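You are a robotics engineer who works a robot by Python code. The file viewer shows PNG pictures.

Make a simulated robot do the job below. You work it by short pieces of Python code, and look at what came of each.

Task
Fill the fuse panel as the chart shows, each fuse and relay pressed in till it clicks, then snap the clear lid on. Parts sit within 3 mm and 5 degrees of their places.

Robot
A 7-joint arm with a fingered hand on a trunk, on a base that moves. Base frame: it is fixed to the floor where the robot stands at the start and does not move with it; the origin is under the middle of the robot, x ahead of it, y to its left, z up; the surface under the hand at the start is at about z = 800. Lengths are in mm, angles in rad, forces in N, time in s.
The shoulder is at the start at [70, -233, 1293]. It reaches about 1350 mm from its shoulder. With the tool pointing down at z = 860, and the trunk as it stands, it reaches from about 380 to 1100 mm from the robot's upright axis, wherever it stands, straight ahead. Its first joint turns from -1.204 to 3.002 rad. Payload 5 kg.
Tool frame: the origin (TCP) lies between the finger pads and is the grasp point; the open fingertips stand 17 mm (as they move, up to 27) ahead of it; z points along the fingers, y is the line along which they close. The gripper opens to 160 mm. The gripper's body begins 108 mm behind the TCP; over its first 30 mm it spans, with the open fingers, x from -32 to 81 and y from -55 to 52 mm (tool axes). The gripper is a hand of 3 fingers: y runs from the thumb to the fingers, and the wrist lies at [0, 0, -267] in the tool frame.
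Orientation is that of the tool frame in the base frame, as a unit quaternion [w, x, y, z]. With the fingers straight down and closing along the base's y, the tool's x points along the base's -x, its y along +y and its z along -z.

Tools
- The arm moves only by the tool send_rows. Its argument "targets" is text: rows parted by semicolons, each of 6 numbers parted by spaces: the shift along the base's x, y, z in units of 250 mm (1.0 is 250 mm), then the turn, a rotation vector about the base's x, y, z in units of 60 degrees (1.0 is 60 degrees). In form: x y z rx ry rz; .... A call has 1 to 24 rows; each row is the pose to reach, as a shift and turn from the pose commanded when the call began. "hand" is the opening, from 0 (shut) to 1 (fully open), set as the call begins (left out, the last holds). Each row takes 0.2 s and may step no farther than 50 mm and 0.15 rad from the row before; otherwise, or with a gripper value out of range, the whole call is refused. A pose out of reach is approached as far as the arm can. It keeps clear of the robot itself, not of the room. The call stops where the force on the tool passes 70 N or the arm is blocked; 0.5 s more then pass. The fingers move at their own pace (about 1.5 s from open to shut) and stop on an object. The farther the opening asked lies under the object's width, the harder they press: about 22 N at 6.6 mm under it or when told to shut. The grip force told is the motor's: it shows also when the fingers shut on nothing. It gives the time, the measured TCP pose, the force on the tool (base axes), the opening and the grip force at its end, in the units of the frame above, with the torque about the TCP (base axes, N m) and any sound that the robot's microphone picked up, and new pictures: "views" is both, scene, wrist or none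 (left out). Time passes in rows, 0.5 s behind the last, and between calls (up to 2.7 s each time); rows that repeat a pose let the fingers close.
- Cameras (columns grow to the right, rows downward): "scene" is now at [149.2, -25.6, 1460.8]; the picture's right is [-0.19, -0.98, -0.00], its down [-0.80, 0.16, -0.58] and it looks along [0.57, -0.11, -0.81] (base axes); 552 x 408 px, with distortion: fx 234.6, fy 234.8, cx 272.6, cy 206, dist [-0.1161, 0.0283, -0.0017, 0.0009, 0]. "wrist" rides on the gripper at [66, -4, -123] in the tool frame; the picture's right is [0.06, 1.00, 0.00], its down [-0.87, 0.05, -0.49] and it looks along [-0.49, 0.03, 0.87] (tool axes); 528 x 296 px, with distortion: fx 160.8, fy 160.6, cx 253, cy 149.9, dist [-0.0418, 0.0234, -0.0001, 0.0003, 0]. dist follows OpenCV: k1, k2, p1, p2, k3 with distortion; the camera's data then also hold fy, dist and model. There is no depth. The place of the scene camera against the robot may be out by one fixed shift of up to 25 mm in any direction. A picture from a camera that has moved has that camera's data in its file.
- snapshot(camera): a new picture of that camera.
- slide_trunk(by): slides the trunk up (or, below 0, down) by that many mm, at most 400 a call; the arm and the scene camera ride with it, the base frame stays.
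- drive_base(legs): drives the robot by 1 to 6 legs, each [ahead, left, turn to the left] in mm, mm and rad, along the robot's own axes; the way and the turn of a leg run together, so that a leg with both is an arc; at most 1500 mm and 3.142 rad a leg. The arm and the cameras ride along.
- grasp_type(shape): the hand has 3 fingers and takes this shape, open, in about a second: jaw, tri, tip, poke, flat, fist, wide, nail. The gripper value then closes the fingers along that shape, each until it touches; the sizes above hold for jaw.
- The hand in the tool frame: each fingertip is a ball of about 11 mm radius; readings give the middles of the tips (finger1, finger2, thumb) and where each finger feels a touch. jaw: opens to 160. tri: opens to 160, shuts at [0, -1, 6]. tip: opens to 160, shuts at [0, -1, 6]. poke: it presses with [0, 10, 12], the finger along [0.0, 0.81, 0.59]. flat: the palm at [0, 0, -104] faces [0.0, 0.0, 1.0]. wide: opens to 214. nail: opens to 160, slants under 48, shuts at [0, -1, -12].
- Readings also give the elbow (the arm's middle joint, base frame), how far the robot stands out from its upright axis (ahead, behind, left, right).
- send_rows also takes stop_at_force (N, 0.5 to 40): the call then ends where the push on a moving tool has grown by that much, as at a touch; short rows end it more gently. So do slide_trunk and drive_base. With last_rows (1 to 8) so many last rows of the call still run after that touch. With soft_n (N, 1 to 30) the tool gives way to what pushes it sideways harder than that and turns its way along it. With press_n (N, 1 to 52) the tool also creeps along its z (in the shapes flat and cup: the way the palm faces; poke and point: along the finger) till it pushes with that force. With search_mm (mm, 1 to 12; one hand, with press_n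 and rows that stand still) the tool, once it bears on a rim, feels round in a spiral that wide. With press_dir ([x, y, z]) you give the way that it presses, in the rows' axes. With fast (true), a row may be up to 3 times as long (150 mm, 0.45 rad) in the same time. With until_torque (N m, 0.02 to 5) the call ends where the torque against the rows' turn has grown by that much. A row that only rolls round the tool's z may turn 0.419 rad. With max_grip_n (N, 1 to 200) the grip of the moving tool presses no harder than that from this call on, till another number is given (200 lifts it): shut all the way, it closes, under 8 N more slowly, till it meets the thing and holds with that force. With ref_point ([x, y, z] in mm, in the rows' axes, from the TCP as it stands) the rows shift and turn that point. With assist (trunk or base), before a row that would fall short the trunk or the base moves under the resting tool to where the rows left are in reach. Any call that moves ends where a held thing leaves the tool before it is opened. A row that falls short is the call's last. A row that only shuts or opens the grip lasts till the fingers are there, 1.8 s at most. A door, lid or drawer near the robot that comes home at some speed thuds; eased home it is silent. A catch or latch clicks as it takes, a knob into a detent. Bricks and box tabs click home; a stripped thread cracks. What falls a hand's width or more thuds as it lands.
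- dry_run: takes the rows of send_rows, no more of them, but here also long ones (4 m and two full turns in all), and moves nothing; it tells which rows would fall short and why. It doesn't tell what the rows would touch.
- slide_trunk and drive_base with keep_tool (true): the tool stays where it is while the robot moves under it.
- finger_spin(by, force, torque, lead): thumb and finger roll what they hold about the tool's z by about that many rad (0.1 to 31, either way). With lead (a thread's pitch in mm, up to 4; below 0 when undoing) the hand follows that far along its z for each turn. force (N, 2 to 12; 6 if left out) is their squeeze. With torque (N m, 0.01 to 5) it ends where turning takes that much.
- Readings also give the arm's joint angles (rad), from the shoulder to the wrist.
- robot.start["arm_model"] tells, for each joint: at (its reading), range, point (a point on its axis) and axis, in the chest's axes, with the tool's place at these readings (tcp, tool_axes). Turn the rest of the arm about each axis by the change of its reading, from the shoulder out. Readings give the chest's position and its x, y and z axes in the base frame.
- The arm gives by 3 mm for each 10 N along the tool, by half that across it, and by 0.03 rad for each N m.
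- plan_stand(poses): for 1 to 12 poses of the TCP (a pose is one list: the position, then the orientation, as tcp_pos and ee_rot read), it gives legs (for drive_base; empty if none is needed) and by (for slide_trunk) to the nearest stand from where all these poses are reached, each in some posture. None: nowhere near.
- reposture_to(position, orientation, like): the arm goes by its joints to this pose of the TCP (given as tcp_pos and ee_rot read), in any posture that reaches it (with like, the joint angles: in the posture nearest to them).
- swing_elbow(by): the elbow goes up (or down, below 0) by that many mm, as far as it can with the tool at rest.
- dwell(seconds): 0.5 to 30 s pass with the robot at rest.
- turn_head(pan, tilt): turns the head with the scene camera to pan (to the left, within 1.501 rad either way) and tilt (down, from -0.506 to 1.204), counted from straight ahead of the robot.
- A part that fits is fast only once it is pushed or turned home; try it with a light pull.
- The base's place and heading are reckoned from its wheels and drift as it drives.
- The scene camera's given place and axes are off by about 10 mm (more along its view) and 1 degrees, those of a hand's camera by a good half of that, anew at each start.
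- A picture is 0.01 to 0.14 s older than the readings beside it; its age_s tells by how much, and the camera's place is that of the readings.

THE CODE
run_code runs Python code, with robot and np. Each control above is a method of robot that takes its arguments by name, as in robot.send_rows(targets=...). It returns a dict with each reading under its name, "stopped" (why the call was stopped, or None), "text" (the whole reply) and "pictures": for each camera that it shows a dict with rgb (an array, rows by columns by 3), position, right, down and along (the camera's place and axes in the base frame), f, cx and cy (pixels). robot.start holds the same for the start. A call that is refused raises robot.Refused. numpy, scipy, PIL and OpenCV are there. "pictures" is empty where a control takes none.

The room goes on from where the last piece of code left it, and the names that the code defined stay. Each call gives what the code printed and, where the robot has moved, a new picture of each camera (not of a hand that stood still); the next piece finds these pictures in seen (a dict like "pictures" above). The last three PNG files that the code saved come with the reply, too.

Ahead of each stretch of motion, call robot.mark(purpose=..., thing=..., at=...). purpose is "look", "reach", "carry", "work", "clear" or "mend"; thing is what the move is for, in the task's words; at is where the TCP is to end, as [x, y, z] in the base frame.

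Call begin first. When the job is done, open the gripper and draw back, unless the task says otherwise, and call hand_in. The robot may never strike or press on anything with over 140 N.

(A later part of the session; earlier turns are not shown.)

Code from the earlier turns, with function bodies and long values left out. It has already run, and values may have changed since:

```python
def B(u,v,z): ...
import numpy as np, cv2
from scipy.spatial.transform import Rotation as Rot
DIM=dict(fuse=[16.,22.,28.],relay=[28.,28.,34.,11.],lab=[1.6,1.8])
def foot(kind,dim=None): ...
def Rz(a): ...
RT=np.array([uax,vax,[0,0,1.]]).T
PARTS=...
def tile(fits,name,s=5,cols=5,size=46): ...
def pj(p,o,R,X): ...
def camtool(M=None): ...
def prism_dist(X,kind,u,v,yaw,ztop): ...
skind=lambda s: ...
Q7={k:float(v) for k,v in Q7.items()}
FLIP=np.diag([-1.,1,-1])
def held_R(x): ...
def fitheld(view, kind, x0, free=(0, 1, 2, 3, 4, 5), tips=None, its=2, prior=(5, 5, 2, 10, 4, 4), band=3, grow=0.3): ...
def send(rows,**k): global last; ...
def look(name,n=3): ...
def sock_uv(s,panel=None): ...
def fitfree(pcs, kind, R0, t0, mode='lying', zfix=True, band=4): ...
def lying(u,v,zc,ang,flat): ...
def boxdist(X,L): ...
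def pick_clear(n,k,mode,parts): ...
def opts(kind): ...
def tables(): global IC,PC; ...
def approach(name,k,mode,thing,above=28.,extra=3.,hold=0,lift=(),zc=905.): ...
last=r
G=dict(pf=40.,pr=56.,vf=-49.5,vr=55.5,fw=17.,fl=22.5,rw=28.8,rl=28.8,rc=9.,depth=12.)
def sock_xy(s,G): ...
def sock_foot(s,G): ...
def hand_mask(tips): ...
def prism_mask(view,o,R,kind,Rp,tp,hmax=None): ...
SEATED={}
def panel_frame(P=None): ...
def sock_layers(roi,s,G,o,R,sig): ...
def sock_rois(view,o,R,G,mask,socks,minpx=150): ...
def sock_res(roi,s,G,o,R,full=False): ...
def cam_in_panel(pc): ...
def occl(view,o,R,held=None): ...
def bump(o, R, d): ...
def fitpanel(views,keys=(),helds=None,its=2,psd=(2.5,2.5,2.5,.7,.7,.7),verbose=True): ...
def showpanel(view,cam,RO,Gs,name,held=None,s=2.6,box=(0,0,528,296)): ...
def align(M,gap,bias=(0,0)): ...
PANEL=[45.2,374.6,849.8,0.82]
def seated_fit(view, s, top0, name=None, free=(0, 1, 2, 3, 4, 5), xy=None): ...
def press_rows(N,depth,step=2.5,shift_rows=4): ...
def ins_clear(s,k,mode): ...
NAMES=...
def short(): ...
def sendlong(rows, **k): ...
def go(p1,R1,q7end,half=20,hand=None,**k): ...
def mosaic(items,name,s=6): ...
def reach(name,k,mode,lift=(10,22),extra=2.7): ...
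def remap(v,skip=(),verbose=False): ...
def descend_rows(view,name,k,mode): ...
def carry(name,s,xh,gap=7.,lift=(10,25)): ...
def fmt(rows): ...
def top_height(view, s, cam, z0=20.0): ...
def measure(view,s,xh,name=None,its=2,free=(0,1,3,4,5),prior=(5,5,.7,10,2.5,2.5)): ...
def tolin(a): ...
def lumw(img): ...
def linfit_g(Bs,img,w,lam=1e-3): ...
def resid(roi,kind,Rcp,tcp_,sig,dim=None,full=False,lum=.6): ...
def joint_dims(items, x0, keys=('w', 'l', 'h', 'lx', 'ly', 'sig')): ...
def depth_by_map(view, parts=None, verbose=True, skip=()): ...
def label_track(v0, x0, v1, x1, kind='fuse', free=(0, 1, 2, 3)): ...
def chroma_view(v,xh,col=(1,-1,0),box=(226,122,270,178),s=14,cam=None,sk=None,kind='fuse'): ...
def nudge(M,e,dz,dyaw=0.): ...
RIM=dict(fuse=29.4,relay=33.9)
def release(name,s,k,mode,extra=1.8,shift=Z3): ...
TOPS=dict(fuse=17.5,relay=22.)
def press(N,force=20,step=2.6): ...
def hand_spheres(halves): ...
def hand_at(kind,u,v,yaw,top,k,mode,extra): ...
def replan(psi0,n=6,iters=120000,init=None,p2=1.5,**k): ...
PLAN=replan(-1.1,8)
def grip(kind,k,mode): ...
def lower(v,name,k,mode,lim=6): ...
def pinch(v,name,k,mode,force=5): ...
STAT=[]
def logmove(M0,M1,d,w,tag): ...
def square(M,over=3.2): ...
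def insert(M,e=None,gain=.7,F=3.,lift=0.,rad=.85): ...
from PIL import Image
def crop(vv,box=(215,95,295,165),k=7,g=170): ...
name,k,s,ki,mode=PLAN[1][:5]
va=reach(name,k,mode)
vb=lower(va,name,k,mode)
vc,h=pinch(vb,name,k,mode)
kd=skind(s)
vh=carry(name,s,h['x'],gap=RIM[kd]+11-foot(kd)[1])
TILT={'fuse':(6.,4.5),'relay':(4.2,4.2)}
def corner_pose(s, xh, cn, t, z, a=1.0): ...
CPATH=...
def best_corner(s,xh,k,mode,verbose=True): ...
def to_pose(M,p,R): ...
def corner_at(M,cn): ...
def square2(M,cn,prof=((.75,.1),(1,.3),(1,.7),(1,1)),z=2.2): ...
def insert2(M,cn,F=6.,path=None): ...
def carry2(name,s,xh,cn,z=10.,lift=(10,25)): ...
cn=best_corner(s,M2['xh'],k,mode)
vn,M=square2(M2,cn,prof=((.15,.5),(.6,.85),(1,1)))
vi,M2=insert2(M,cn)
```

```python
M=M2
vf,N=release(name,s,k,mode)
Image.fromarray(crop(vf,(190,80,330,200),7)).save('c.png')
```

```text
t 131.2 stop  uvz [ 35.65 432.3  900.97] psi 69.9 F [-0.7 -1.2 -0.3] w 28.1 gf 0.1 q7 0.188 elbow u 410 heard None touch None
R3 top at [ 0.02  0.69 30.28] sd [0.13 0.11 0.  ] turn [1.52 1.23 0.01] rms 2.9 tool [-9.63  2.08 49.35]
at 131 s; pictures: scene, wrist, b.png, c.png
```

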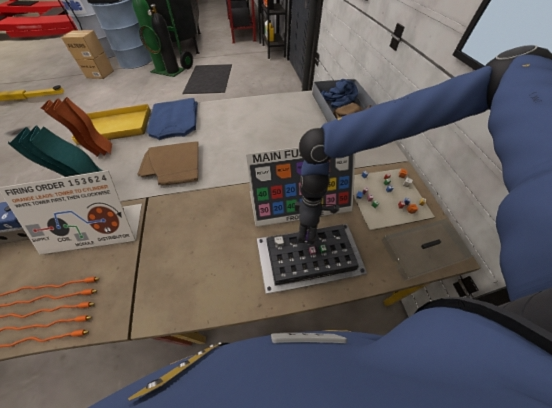

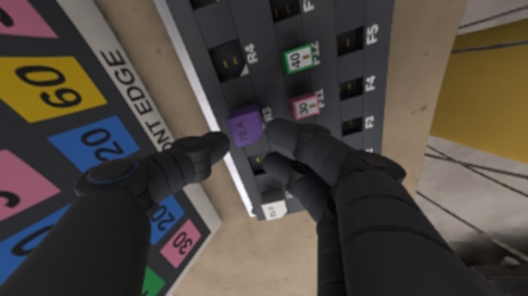

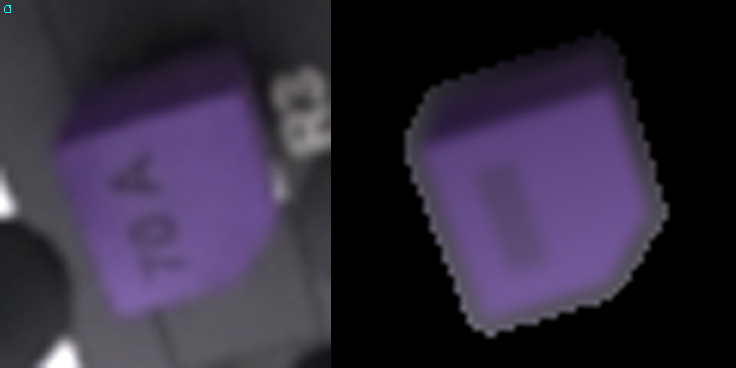

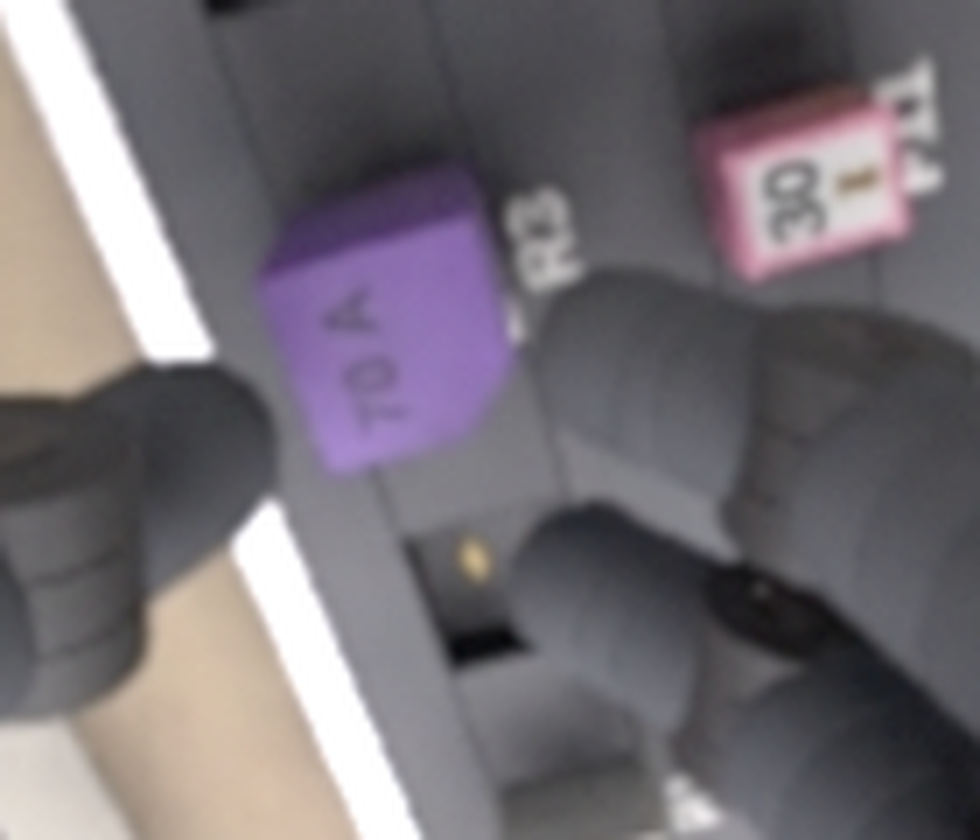

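```python
vp=press(N)
```

```text
t 134.2 stop stopped in row 12: the force on the tool changed b uvz [ 41.29 426.37 890.4 ] psi 70.0 F [1.3 2.  3.5] w 0.0 gf 4.7 q7 0.18 elbow u 412 heard snap touch [None, None, [-4.4, -5.4, 13.1]]
  tool over panel 39.9 heard snap tips [[15.3, 7.2, 4.0], [-15.4, 6.7, 6.2], [-0.1, -7.1, 3.5]]
at 134 s; pictures: scene, wrist
```

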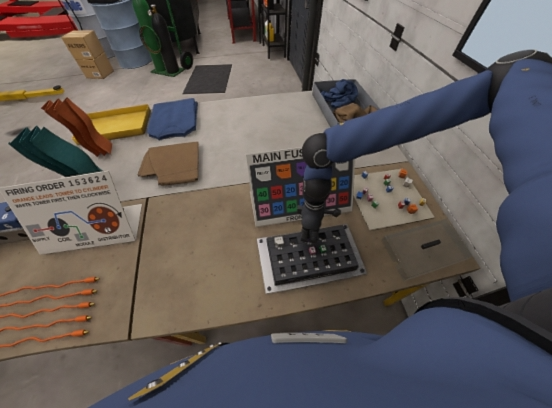

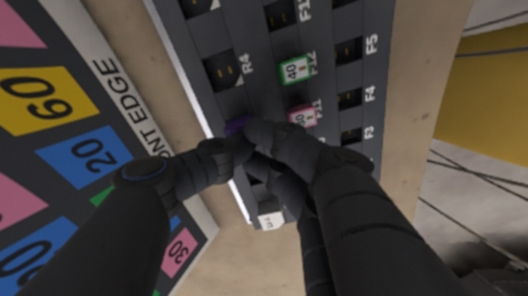

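```python
def fetch(i):
    global name,k,s,ki,mode,kd,va,vb,vc,h
    name,k,s,ki,mode=PLAN[i][:5];kd=skind(s);print(PLAN[i])
    va=reach(name,k,mode);remap(va)
    vb=lower(va,name,k,mode)
    vc,h=pinch(vb,name,k,mode)
    tile({'a':h},'b.png',8,1)
fetch(2)
```

```text
('p2', 3, 'F1', 3, 'P2', 157, 206, 9, 9)
transit rows 17 turn 87 chart clearance 21 bulge 1.0
t 138.7 stop  uvz [371.17 637.87 865.66] psi 157.3 F [0.  0.4 0. ] w 15.7 gf 0.1 q7 -2.19 elbow u 522 heard None touch None
map shift [-0.24  1.76] {'b3': [-0.0, -0.1, 0.1], 'g3': [0.0, 0.1, 0.1]}
  by the map: ['b3', 'g3'] camera off [ 0.94 -3.05 -0.19] sd z 1.14 worst px 0.15 tool over fuse tops 27.53
p2 seen at [367.24 632.07 -48.6 ] rms 3.6 move [ -0.98   1.63 -26.73] turn [ 0.06  0.15 -0.1 ]
t 140.5 stop  uvz [370.29 638.89 838.13] psi 157.4 F [-0.5 -0.5  0. ] w 15.7 gf 0.1 q7 -2.194 elbow u 512 heard None touch None
  by the map: ['g2', 'p1', 'p2', 'b3', 'g3'] camera off [ 1.47 -3.23 -1.02] sd z 0.3 worst px 0.46 tool over fuse tops -0.22
before the pinch off by [ 0.19  0.1  -1.06 -0.69] rms 4.5
t 141.8 stop  uvz [370.32 638.84 838.1 ] psi 157.4 F [0.1 0.  0.3] w 7.9 gf 5.2 q7 -2.194 elbow u 512 heard None touch [None, [-10.4, 9.0, 6.4], [-5.2, -5.8, 4.9]]
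held [  -7.99    0.98   -0.26 -300.21    6.36    0.86] rms 3.8 tips [[15.0, 8.2, 5.6], [-15.7, 16.6, 6.3], [-0.2, -14.3, 4.4]]
at 142 s; pictures: scene, wrist, b.png
```

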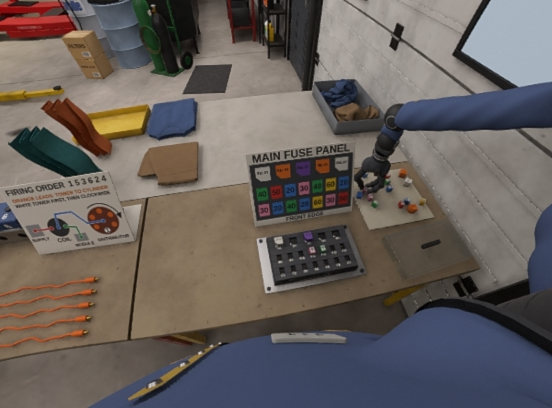

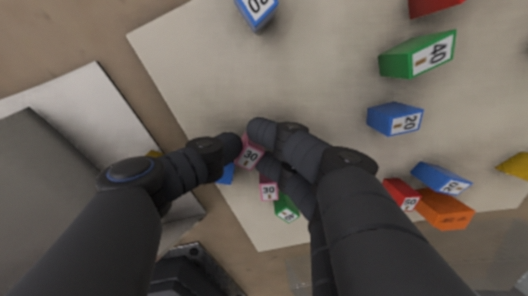

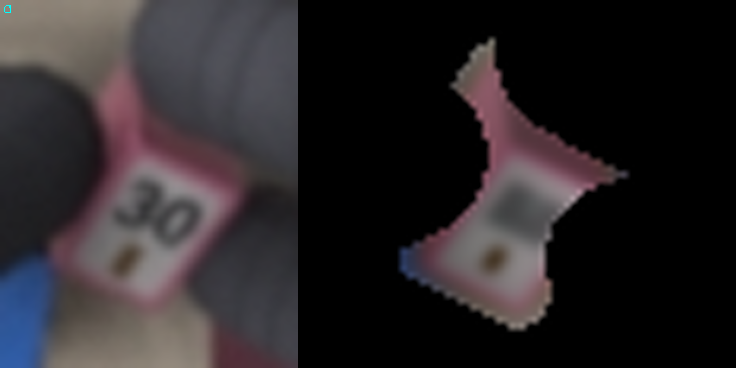

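```python
def bring():
    global cn,vh,M
    xh=h['x'].copy();xh[4]=(xh[4]+2.5)/2
    cn=best_corner(s,xh,k,mode)
    vh=carry2(name,s,xh,cn)
    M=measure(vh,s,h['x'],name='a.png',prior=(5,5,.7,10,2.5,1.5));print('corner',corner_at(M,cn))
    tile({'a':M['hh']},'b.png',8,1)
    print({q:(None if z is None else round(z,1)) for q in SEATED for z in [safe_top(vh,q,M['cam'])]})
def safe_top(v,q,cam):
    try: return top_height(v,q,cam,TOPS[skind(q)])
    except Exception: return None
bring()
```

```text
corner clearances {(1, 1): 5.1, (1, -1): 5.1, (-1, 1): 4.7, (-1, -1): 4.6} -> (-1, 1)
transit rows 22 turn 54 chart clearance 19 bulge 1.3
t 146.8 stop  uvz [-80.99 330.97 889.03] psi -148.3 F [-0.3  0.4 -0.1] w 6.5 gf 4.8 q7 -1.74 elbow u 188 heard None touch [None, [-11.1, 9.6, 5.8], [-5.1, -7.1, 4.8]]
held [  -7.42    0.2    -0.26 -298.23    3.7    -2.71] rms 5.6 | foot [ 2.15 -2.29 13.36] top [-1.76  1.37 40.33] turn [-7.8  -8.08  1.72] | sockets 6 panel [ 45.01 373.82 849.89] [ 0.16 -0.08  0.89]
corner [-2.29 -2.95  8.99]
{'F12': None, 'F11': None, 'R1': 23.8, 'R3': 22.2}
at 147 s; pictures: scene, wrist, a.png, b.png
```

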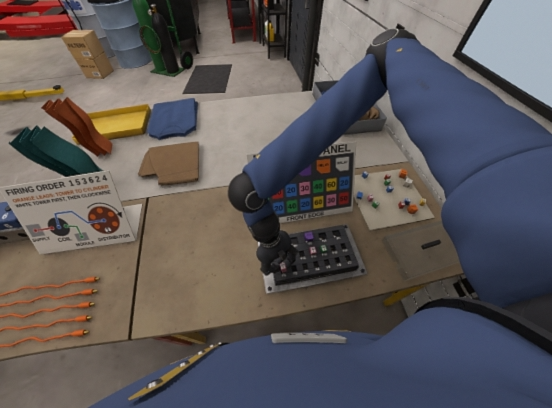

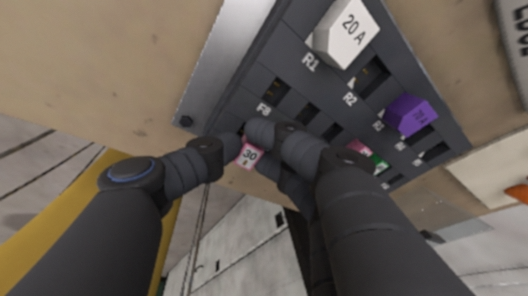

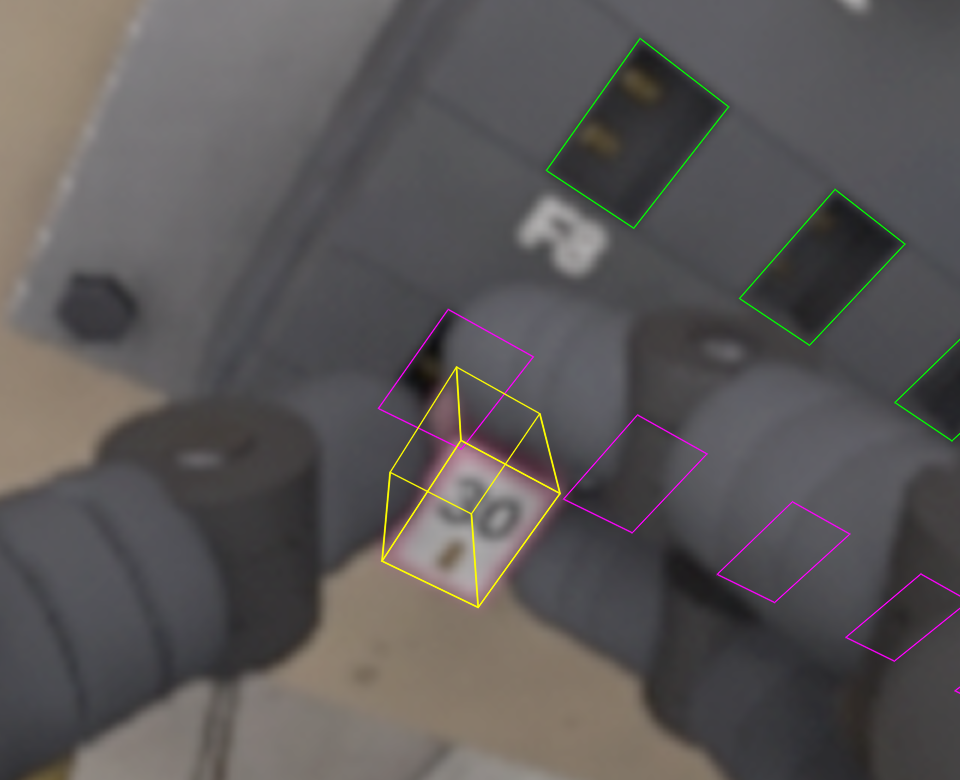

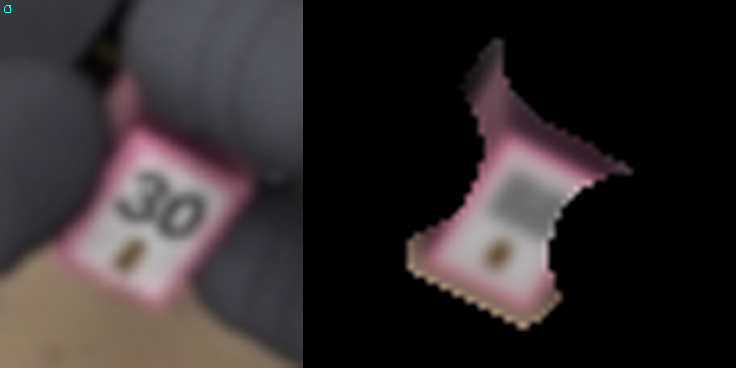

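```python
vh=look('hover',10)
def overlay(v,kd,x,box=(222,118,278,182),k=9,g=150):
    a=crop(v,box,k,g).copy();o,R=camtool();F,H=foot(kd);n=len(F)
    V=np.r_[np.c_[F,np.zeros(n)],np.c_[F,np.full(n,-H)]]@held_R(x).T+x[:3];uv=(pj(v,o,R,V)-box[:2]+.5)*k-.5
    b=a.copy()
    for i in range(n):
        for p,q in ((i,(i+1)%n),(n+i,n+(i+1)%n),(i,n+i)): cv2.line(b,tuple(np.round(uv[p]).astype(int).tolist()),tuple(np.round(uv[q]).astype(int).tolist()),(255,255,0),1)
    return a,b
h3=fitheld(vh,kd,M['xh'],grow=-.5,free=(0,1,3,4,5),prior=(5,5,.7,10,3,3));print(h3['x'],h3['sd'])
A=overlay(vc,kd,h['x']);Bq=overlay(vh,kd,h3['x']);Cq=overlay(vb,kd,h['x'])
Image.fromarray(np.vstack([np.hstack([Cq[0],A[0],Bq[0]]),np.hstack([Cq[1],A[1],Bq[1]])])).save('b.png')
```

```text
[  -7.41    0.19   -0.26 -298.19    3.64   -2.88] [0.08 0.07 0.   0.6  0.68 1.01]
at 147 s; pictures: b.png
```

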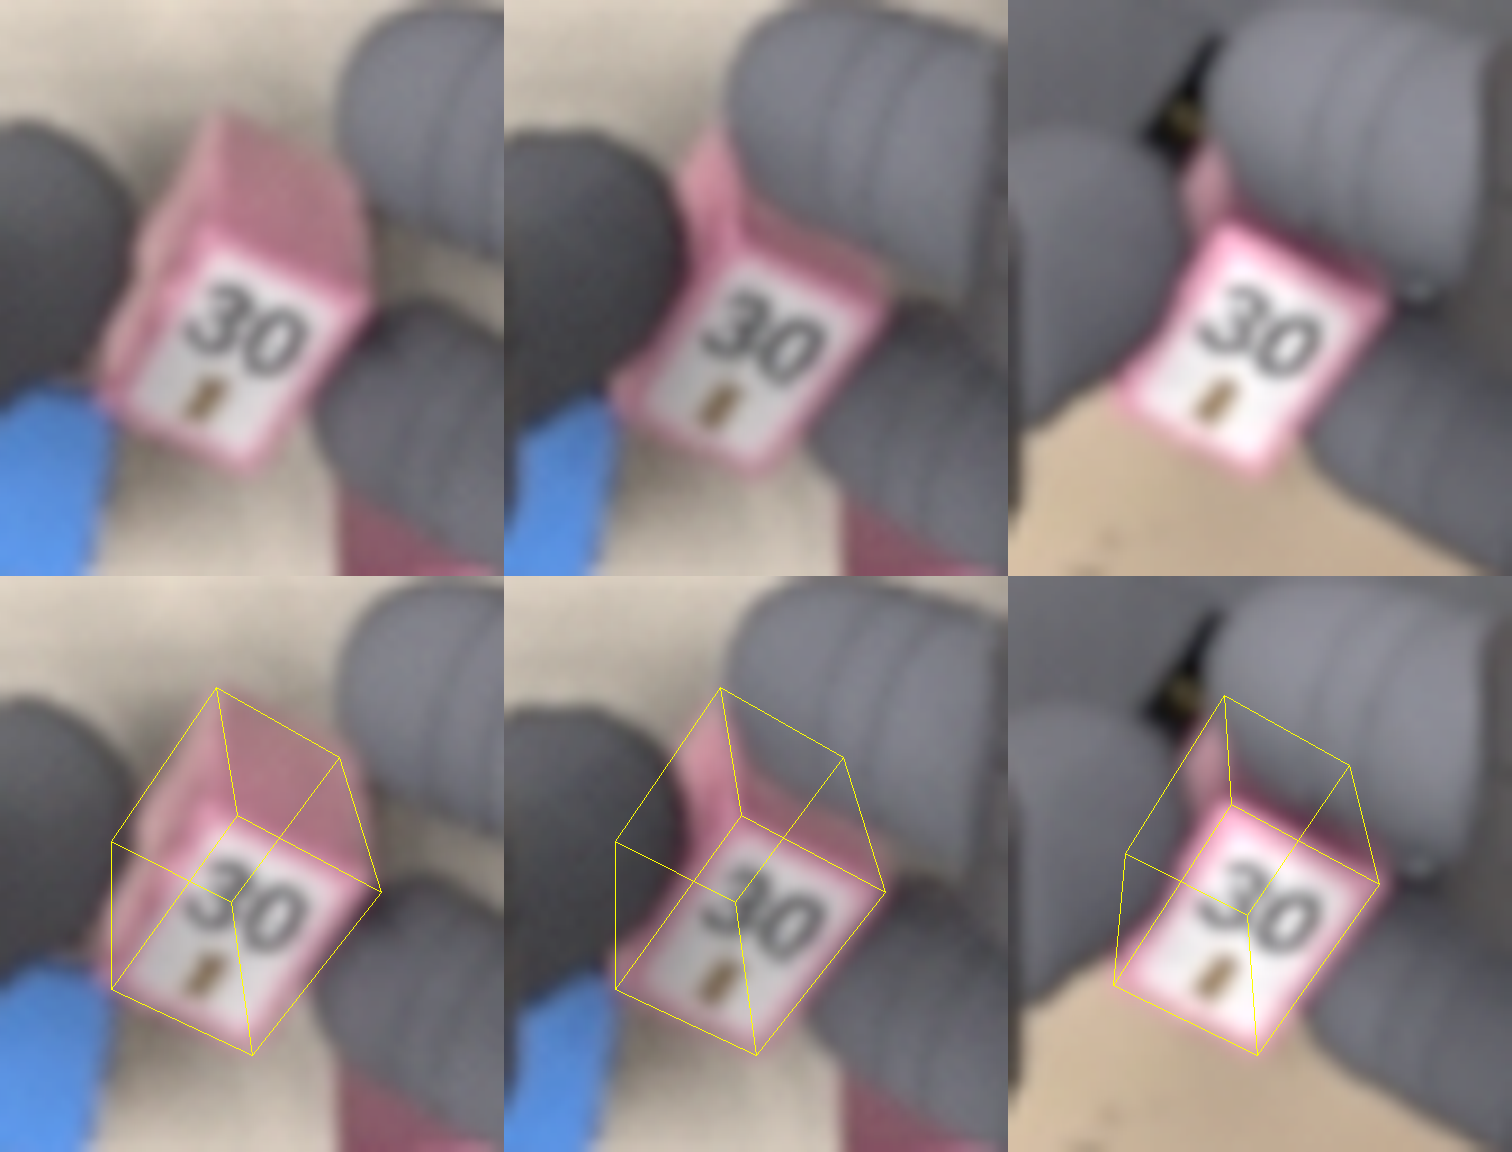

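```python
def setwin(kd,k,mode):
    global WIN,TL
    WIN=np.ones(2);TL=np.array(TILT[kd],float);piv=0 if k%2==0 else 1
    if mode=='P2': WIN[piv]=1.7;TL[piv]+=1.5
    else: WIN[piv]=1.2
def corner_pose(s,xh,cn,t,z,a=1.):
    kd=skind(s);hw,hl=DIM[kd][0]/2,DIM[kd][1]/2;tu,tv=np.radians(TL);sx,sy=cn
    Rp=Rot.from_rotvec([-sy*tv*a,sx*tu*a,0]).as_matrix()
    top=np.r_[sock_xy(s,G)+[sx*(hw+t*WIN[0]),sy*(hl+t*WIN[1])],z]-Rp@np.array([sx*hw,sy*hl,-RIM[kd]]);Rt=Rp@held_R(xh).T
    return top-Rt@xh[:3],Rt
def setx(M,xh):
    kd=skind(M['s']);M=dict(M);M['xh']=np.array(xh,float);c=np.r_[sock_xy(M['s'],G),0]
    M['Rp']=M['Rtool']@held_R(M['xh']);M['top']=M['ptool']+M['Rtool']@M['xh'][:3]-c;M['bot']=M['top']-M['Rp'][:,2]*foot(kd)[1];return M
setwin(kd,k,mode)
xm=M['xh'].copy();xm[4]=4.3;xm[5]=-1.2
h4=fitheld(vh,kd,xm,grow=-.5,free=(0,1,3,4),prior=(5,5,.7,10,3,3));print(h4['x'],h4['rms'])
M=setx(M,h4['x']);print(corner_at(M,cn))
def square2(M,cn,prof=((.75,.1),(1,.3),(1,.7),(1,1)),z=2.2,free=(0,1,3,4,5)):
    d,w=to_pose(M,*corner_pose(M['s'],M['xh'],cn,-1.,z))
    r=send([(np.r_[d[:2]*a,d[2]*b],w*a) for a,b in prof],stop_at_force=5);short()
    v=look('near',4);M1=measure(v,M['s'],M['xh'],its=1,name='a.png',free=free,prior=(5,5,.7,10,1.5,1.));logmove(M,M1,d,w,'square');print('  corner at',corner_at(M1,cn),'want',-WIN);return v,M1
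vn,M=square2(M,cn,free=(0,1,3,4))
```

```text
[  -7.4     0.23   -0.26 -298.03    3.31   -1.2 ] 5.864755876245106
[-2.02 -2.15  9.19]
t 148.0 stop  uvz [-79.72 330.47 881.34] psi -150.5 F [0.1 0.4 0.2] w 4.9 gf 5.2 q7 -1.731 elbow u 198 heard None touch [None, [-11.4, 9.1, 6.2], [-4.4, -7.0, 4.6]]
held [  -7.34    0.16   -0.26 -298.12    2.09   -1.2 ] rms 5.8 | foot [ 1.08 -1.3   4.9 ] top [-2.43  1.36 32.04] turn [-5.57 -7.35 -0.07] | sockets 6 panel [ 45.88 374.03 850.86] [ 0.31 -0.11  0.91]
   square asked [-0.23  0.21 -7.01] [ 0.42  1.57 -2.1 ] miss [-0.17 -0.12 -1.16] [-0.14 -0.28 -0.06]
  corner at [-1.46 -1.57  1.02] want [-1.  -1.7]
at 148 s; pictures: scene, wrist, a.png
```

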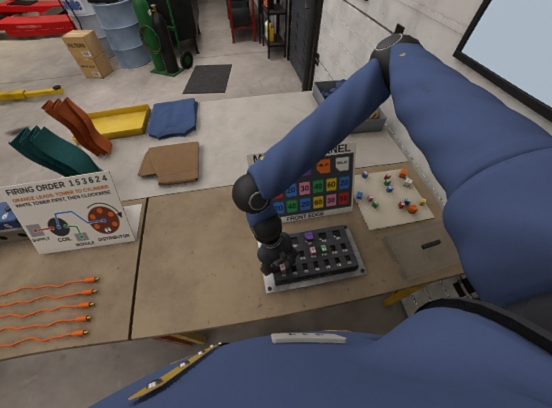

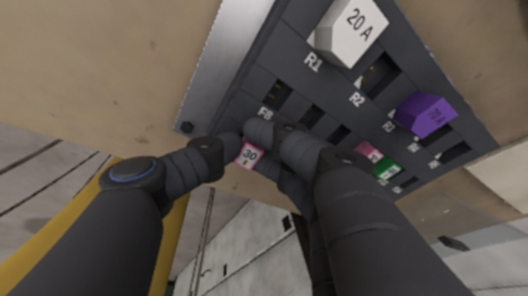

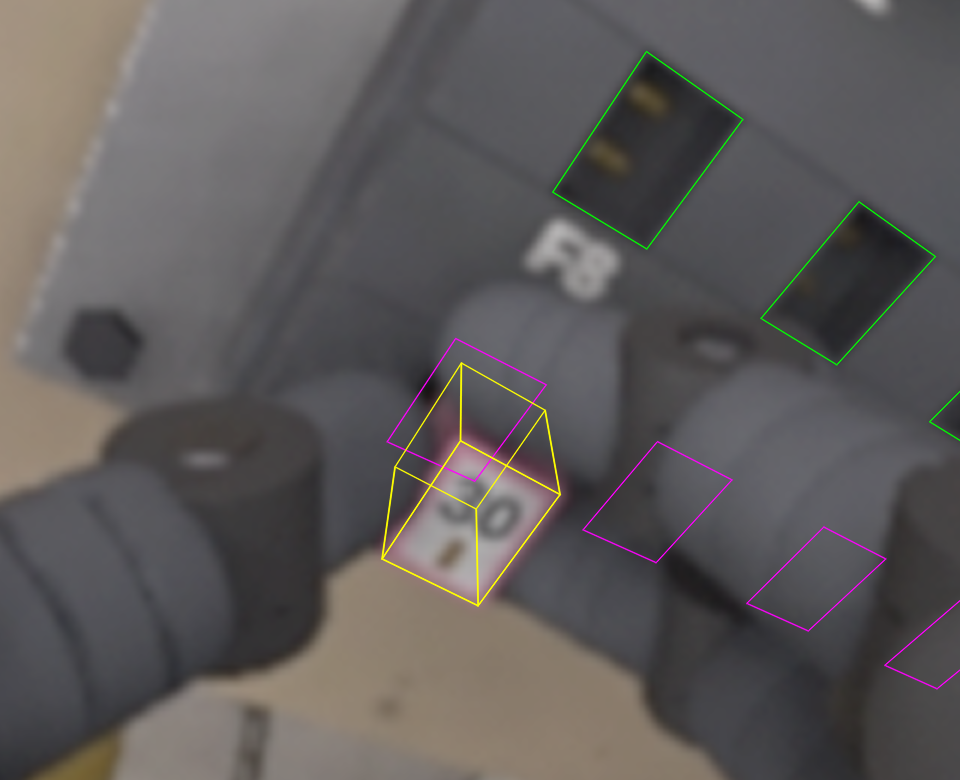

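```python
xm=M['xh'].copy();xm[4]=3.2;M=setx(M,xm);print(corner_at(M,cn))
vi,M2=insert2(M,cn)
print(last['fingertips'])
```

```text
[-0.95 -1.84  1.02]
t 150.2 stop  uvz [-77.31 329.47 875.29] psi -151.3 F [-1.7  0.9  0.7] w 5.5 gf 5.2 q7 -1.751 elbow u 237 heard None touch [None, [-11.7, 10.3, 4.4], [-5.0, -5.5, 5.0]]
held [  -8.35    1.67   -0.26 -298.08    3.63   -6.61] rms 5.0 | foot [ 2.85 -1.21 -1.5 ] top [ 1.97  1.02 25.89] turn [-4.66 -1.85 -0.29] | sockets 6 panel [ 45.37 372.9  850.11] [ 0.45 -0.06  0.89]
   insert asked [ 2.34 -1.3  -5.97] [6.1  6.37 0.14] miss [0.19 1.22 0.9 ] [ 0.33  0.29 -0.19]
[[15.6, 5.8, 4.4], [-14.8, 15.8, 5.7], [-0.2, -14.1, 3.4]]
at 150 s; pictures: scene, wrist, a.png
```

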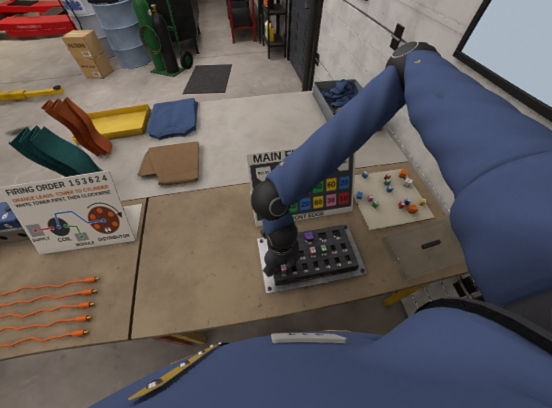

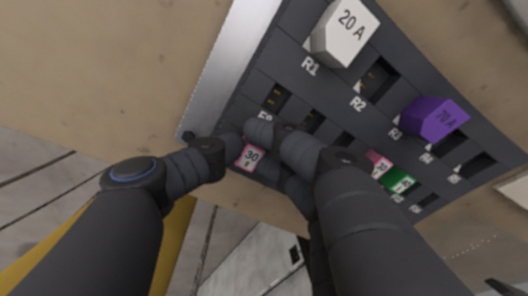

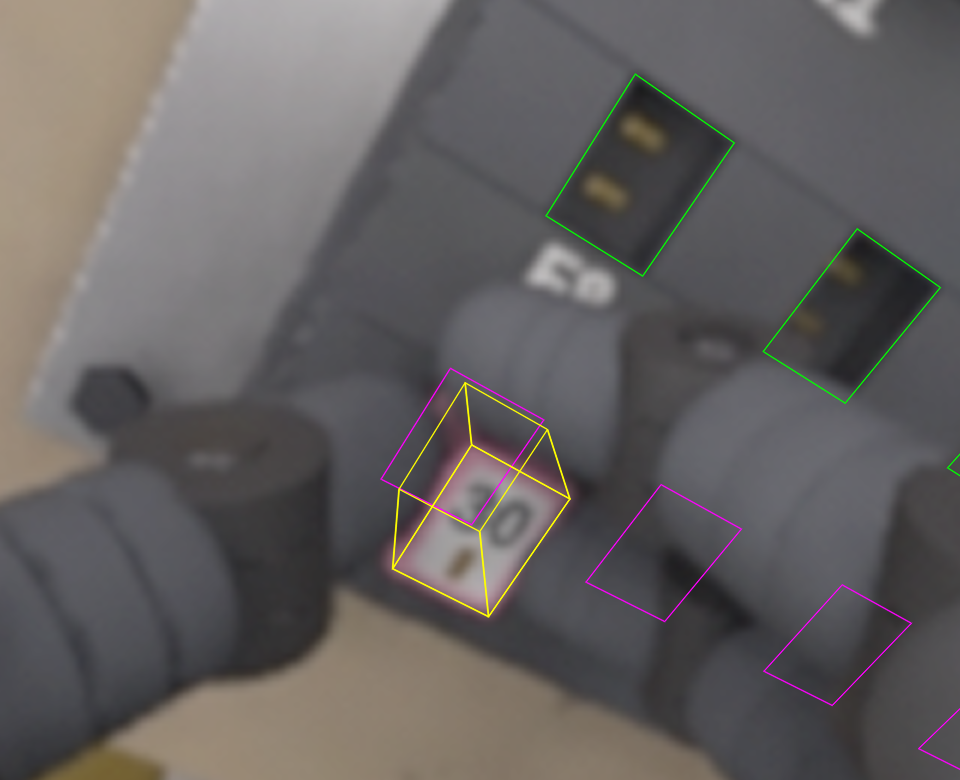

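```python
M=M2
vf,N=release(name,s,k,mode,shift=M['Rpan']@np.array([-.6,-.8,0]))
Image.fromarray(crop(vf,(190,80,330,200),7)).save('c.png')
```

```text
t 152.5 stop  uvz [-78.31 328.46 895.9 ] psi -151.3 F [-0.8 -0.3  0.4] w 14.3 gf 0.1 q7 -1.714 elbow u 232 heard None touch None
F1 top at [-0.47 -1.58 25.4 ] sd [0.12 0.09 0.  ] turn [ 0.98 -0.1  -0.87] rms 4.5 tool [-4.81  5.99 46.07]
at 153 s; pictures: scene, wrist, b.png, c.png
```

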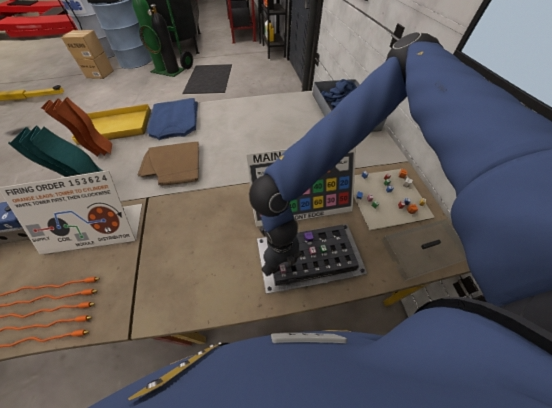

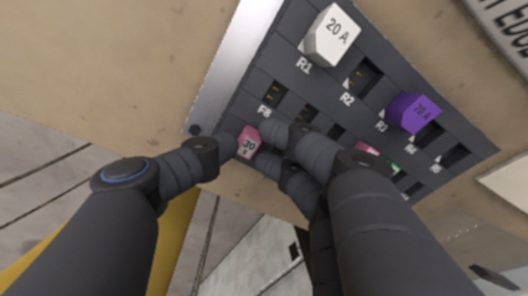

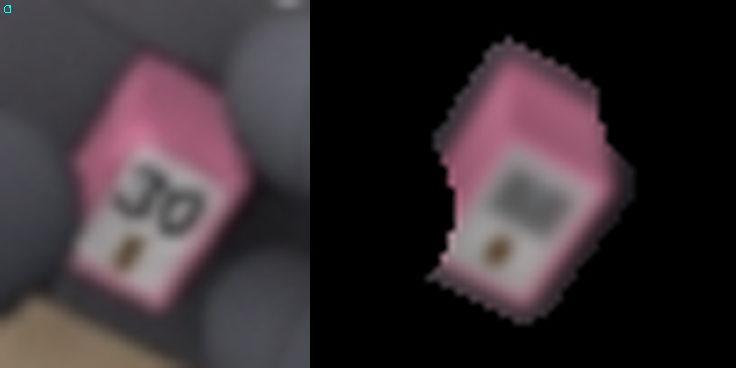

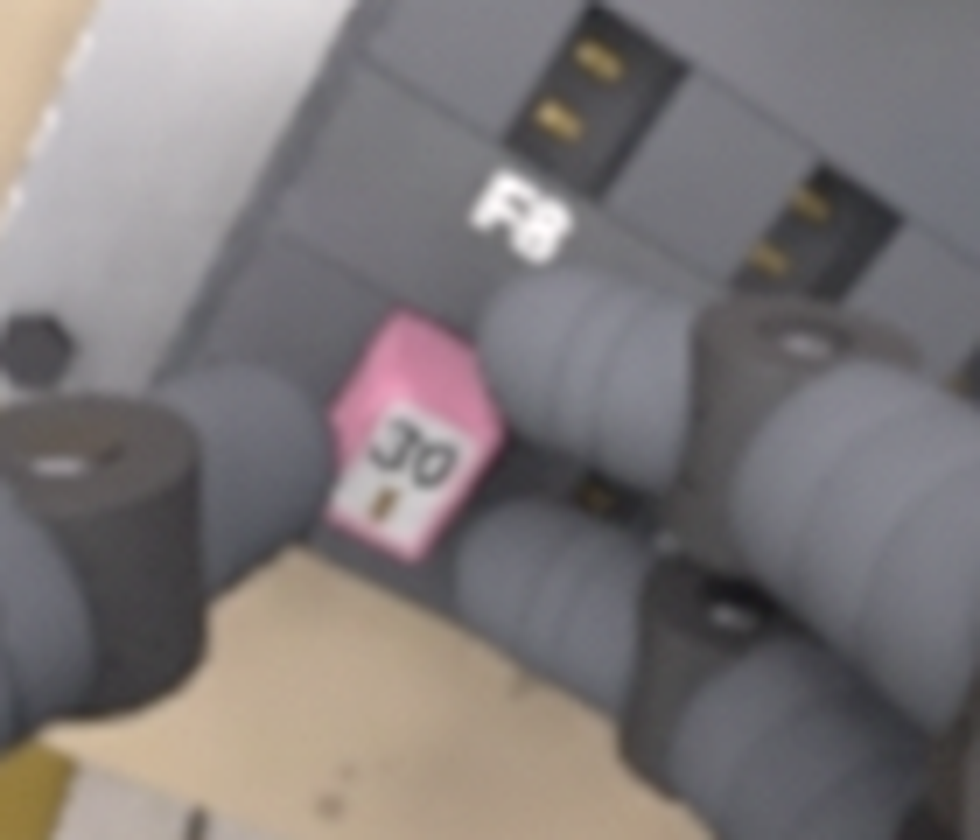

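```python
vf=look('free',8)
for z0 in (24,25.5,27,29.4):
    Q=seated_fit(vf,s,z0,None,free=(0,1,3,4,5));print('   foot',Q['top']-Q['Rp'][:,2]*z0-np.r_[sock_xy(s,G),0])
Q=seated_fit(vf,s,27,None)
cams,_,RO=fitpanel([vf['est']],its=1,verbose=False)
showpanel(vf,cams[0],RO[0],G,'a.png',None,10,(205,95,305,185))
```

```text
F1 top at [ 0.   -2.26 23.88] sd [0.12 0.09 0.  ] turn [ 1.68  0.83 -0.94] rms 4.6 tool [-4.82  6.02 46.15]
   foot [-0.34 -1.56 -0.1 ]
F1 top at [-0.45 -1.61 25.4 ] sd [0.12 0.09 0.  ] turn [ 1.06 -0.07 -0.82] rms 4.5 tool [-4.82  6.02 46.15]
   foot [-0.41 -1.14 -0.09]
F1 top at [-0.89 -0.94 26.92] sd [0.12 0.08 0.  ] turn [ 0.19 -0.94 -0.65] rms 4.4 tool [-4.82  6.02 46.15]
   foot [-0.45 -0.85 -0.08]
F1 top at [-1.6   0.12 29.35] sd [0.11 0.08 0.  ] turn [-1.38 -2.11 -0.45] rms 4.3 tool [-4.82  6.02 46.15]
   foot [-0.52 -0.59 -0.02]
F1 top at [-1.52 -0.02 29.06] sd [0.75 0.08 1.34] turn [-0.05 -1.35 -0.32] rms 4.4 tool [-4.82  6.02 46.15]
at 153 s; pictures: a.png
```

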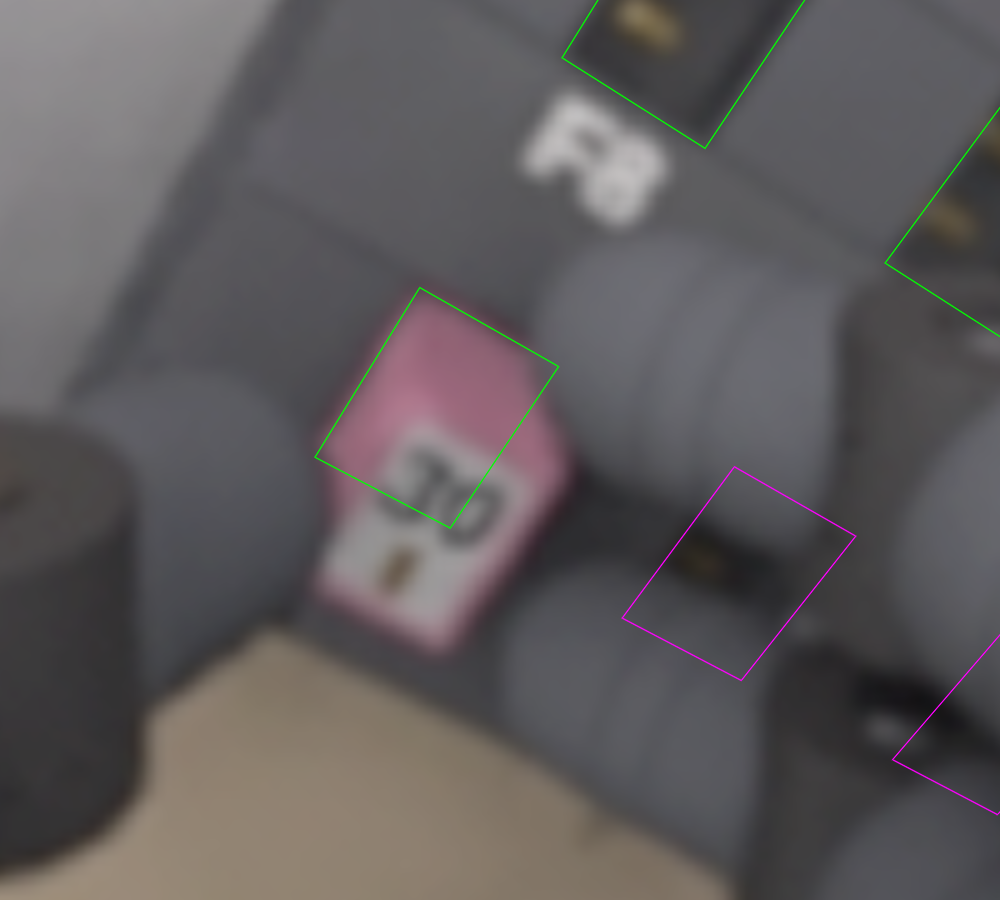

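```python
def label_height(vf,N,refs,kd):
    Rt=N['Rtool'];Rh=Rt.T@N['Rp'];yaw=np.degrees(np.arctan2(*(FLIP@Rh)[1::-1,0]));tl=np.degrees(Rot.from_matrix(Rh@(FLIP@Rz(np.radians(yaw))).T).as_rotvec())
    x1=np.r_[Rt.T@(N['top']-N['ptool']),yaw,tl[:2]]
    for v0,x0 in refs:
        y,e=label_track(v0,x0,vf,x1,kind=kd);print('  by the label',(N['ptool']+Rt@y[:3]-np.r_[sock_xy(N['s'],G),0]).round(2),e)
xb=fitheld(vb,kd,np.r_[h['x'][:4],0,0],free=(0,1,3),grow=-.5)['x']
label_height(vf,N,[(vb,xb),(vc,h['x']),(vh,h4['x']),(vn,M['xh']*0+np.r_[-7.34,.16,-.26,-298.1,3.2,-1.2])],kd)
for v0,x0 in [(vb,xb),(vh,h4['x'])]: print(label_track(v0,x0,vi,M2['xh']))
```

```text
by the label [-0.81 -1.14 26.3 ] 4.54
  by the label [-0.83 -0.95 26.81] 4.88
  by the label [-1.21 -0.61 27.48] 4.41
  by the label [-1.37 -0.53 27.95] 4.5
(array([  -9.  ,    1.77,    0.73, -299.09,    3.63,   -6.61]), 3.64)
(array([  -8.52,    1.7 ,    0.11, -297.44,    3.63,   -6.61]), 4.85)
at 153 s; pictures: none, as the robot has not moved
```

```python
N=seated_fit(vf,s,26.5,None,free=(0,1,3,4,5))
vp=press(N)
```

```text
F1 top at [-0.75 -1.16 26.41] sd [0.12 0.09 0.  ] turn [ 0.56 -0.66 -0.66] rms 4.4 tool [-4.82  6.02 46.15]
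t 155.8 stop stopped in row 12: the force on the tool changed b uvz [-70.23 325.41 884.5 ] psi -151.3 F [-0.4  0.6  4.4] w 0.1 gf 5.0 q7 -1.747 elbow u 244 heard snap touch [None, None, [-3.6, -2.0, 11.2]]
  tool over panel 33.6 heard snap tips [[15.1, 6.9, 5.8], [-14.3, 7.2, 5.0], [0.4, -4.1, 3.1]]
at 156 s; pictures: scene, wrist
```

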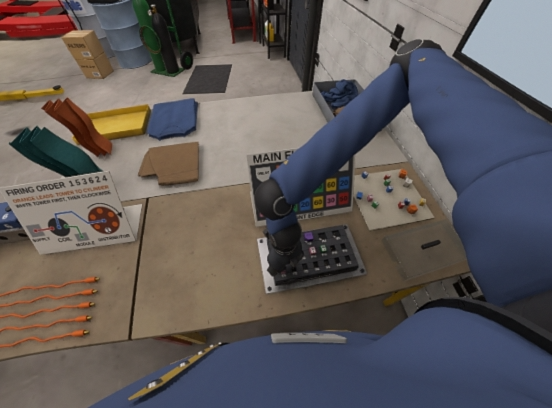

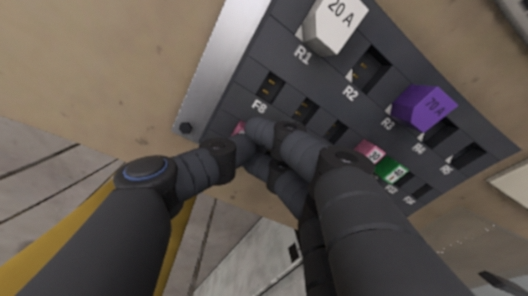

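```python
def insert2(M,cn,F=6.):
    ax=1 if k%2==0 else 0;rows=[]
    for i,(t,z,a) in enumerate(CPATH):
        tt=np.array([t,t],float)
        if i>=6: tt[ax]=max(t,.55)
        rows.append(to_pose(M,*corner_pose(M['s'],M['xh'],cn,tt,z,a)))
    r=send(rows,stop_at_force=F);short()
    v=look('in',3);M1=measure(v,M['s'],M['xh'],its=1,name='a.png',free=(0,1,3),prior=(5,5,.7,10,1.,1.));logmove(M,M1,*rows[-1],'insert');return v,M1
def corner_pose(s,xh,cn,t,z,a=1.):
    kd=skind(s);hw,hl=DIM[kd][0]/2,DIM[kd][1]/2;tu,tv=np.radians(TL);sx,sy=cn;t=t*WIN
    Rp=Rot.from_rotvec([-sy*tv*a,sx*tu*a,0]).as_matrix()
    top=np.r_[sock_xy(s,G)+[sx*(hw+t[0]),sy*(hl+t[1])],z]-Rp@np.array([sx*hw,sy*hl,-RIM[kd]]);Rt=Rp@held_R(xh).T
    return top-Rt@xh[:3],Rt
def bring():
    global cn,vh,M
    setwin(kd,k,mode);xh=h['x'].copy();xh[4]=(xh[4]+2.5)/2;xh[5]-=1.
    cn=best_corner(s,xh,k,mode)
    vh=carry2(name,s,xh,cn)
    M=measure(vh,s,xh,name='a.png',prior=(5,5,.7,10,2.5,1.5 if mode=='P1' else .8));print('corner',corner_at(M,cn))
    tile({'a':M['hh']},'b.png',8,1)
    print({q:(None if z is None else round(z,1)) for q in SEATED for z in [safe_top(vh,q,M['cam'])]})
fetch(3)
```

```text
('b3', 0, 'F2', 0, 'P1', 154, 248, 9, 9)
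transit rows 21 turn -54 chart clearance 45 bulge 0
t 161.0 stop  uvz [485.53 615.17 864.4 ] psi 154.6 F [-0.1  0.1  0.4] w 22.6 gf 0.0 q7 -2.353 elbow u 553 heard None touch None
map shift [-0.31 -0.27] {'g3': [-0.2, -0.1, 0.2], 'W2': [0.2, 0.1, 2.1]}
  by the map: ['g2', 'b2', 'b3', 'g3', 'W2'] camera off [ 1.04 -3.19 -1.24] sd z 0.28 worst px 0.53 tool over fuse tops 26.02
b3 seen at [486.59 622.49 -93.3 ] rms 3.9 move [ -1.64   0.45 -25.22] turn [-0.32 -0.33 -0.27]
t 162.5 stop  uvz [483.51 615.57 838.13] psi 154.8 F [-0.3  0.5 -0.3] w 22.6 gf 0.0 q7 -2.353 elbow u 548 heard None touch None
  by the map: ['g2', 'b3'] camera off [ 1.55 -2.21  0.  ] sd z 0.79 worst px 0.07 tool over fuse tops 0.94
before the pinch off by [-0.82 -0.36 -0.48 -0.85] rms 5.2
t 163.8 stop  uvz [483.14 615.08 838.2 ] psi 154.8 F [-0.1  0.3  0.3] w 13.1 gf 2.2 q7 -2.351 elbow u 545 heard None touch [[11.7, 12.1, 5.9], None, [4.4, -9.4, 4.9]]
t 164.5 stop  uvz [483.05 615.07 838.19] psi 154.8 F [1.2 0.9 0.5] w 12.1 gf 4.5 q7 -2.351 elbow u 548 heard None touch [[11.8, 12.4, 6.3], None, [3.7, -7.3, 4.8]]
held [ 6.95  1.64  0.32 22.47  4.44 -1.35] rms 4.8 tips [[15.5, 20.1, 5.9], [-14.8, 6.3, 5.2], [0.5, -18.1, 2.9]]
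at 164 s; pictures: scene, wrist, b.png
```

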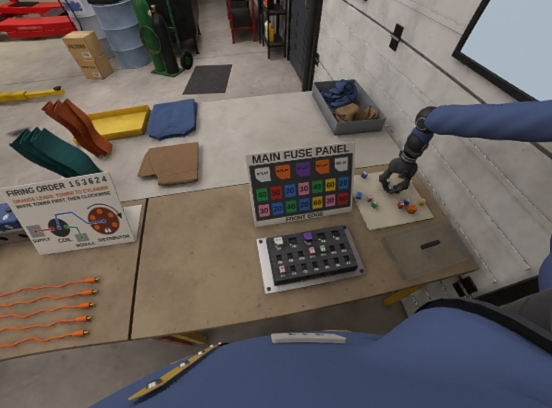

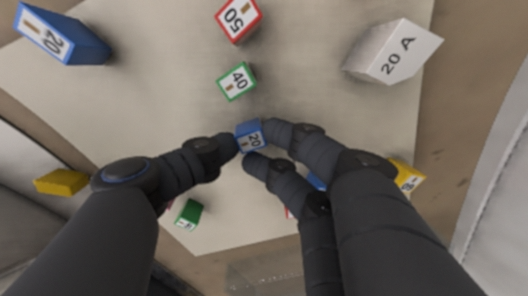

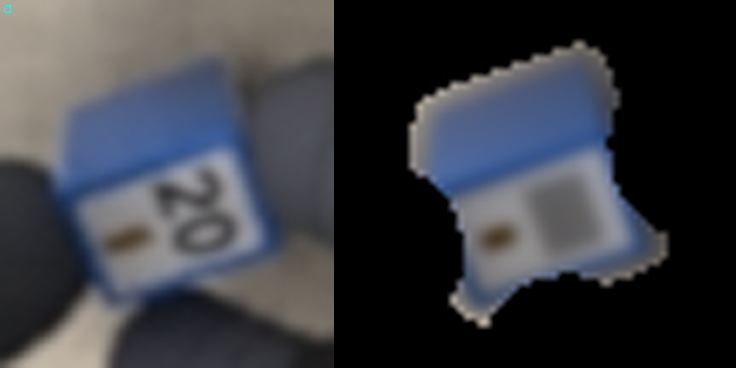

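```python
bring()
```

```text
corner clearances {(1, 1): 5.1, (1, -1): 5.0, (-1, 1): 5.6, (-1, -1): 5.1} -> (-1, 1)
transit rows 21 turn 94 chart clearance 56 bulge 0
t 169.7 stop  uvz [-30.58 323.42 890.79] psi -111.6 F [ 0.7 -0.1 -0.4] w 11.4 gf 5.0 q7 -2.505 elbow u 298 heard None touch [[12.1, 11.8, 6.8], None, [3.2, -8.3, 4.9]]
held [ 7.04  1.48  0.32 23.36  3.66  0.55] rms 6.7 | foot [-0.41  3.12 12.52] top [-1.82  4.95 39.92] turn [-3.83 -2.92  0.6 ] | sockets 4 panel [ 44.45 373.04 849.84] [0.2  0.31 0.95]
corner [0.39 2.88 9.53]
{'F12': None, 'F11': None, 'R1': 23.3, 'R3': None, 'F1': 18.4}
at 170 s; pictures: scene, wrist, a.png, b.png
```

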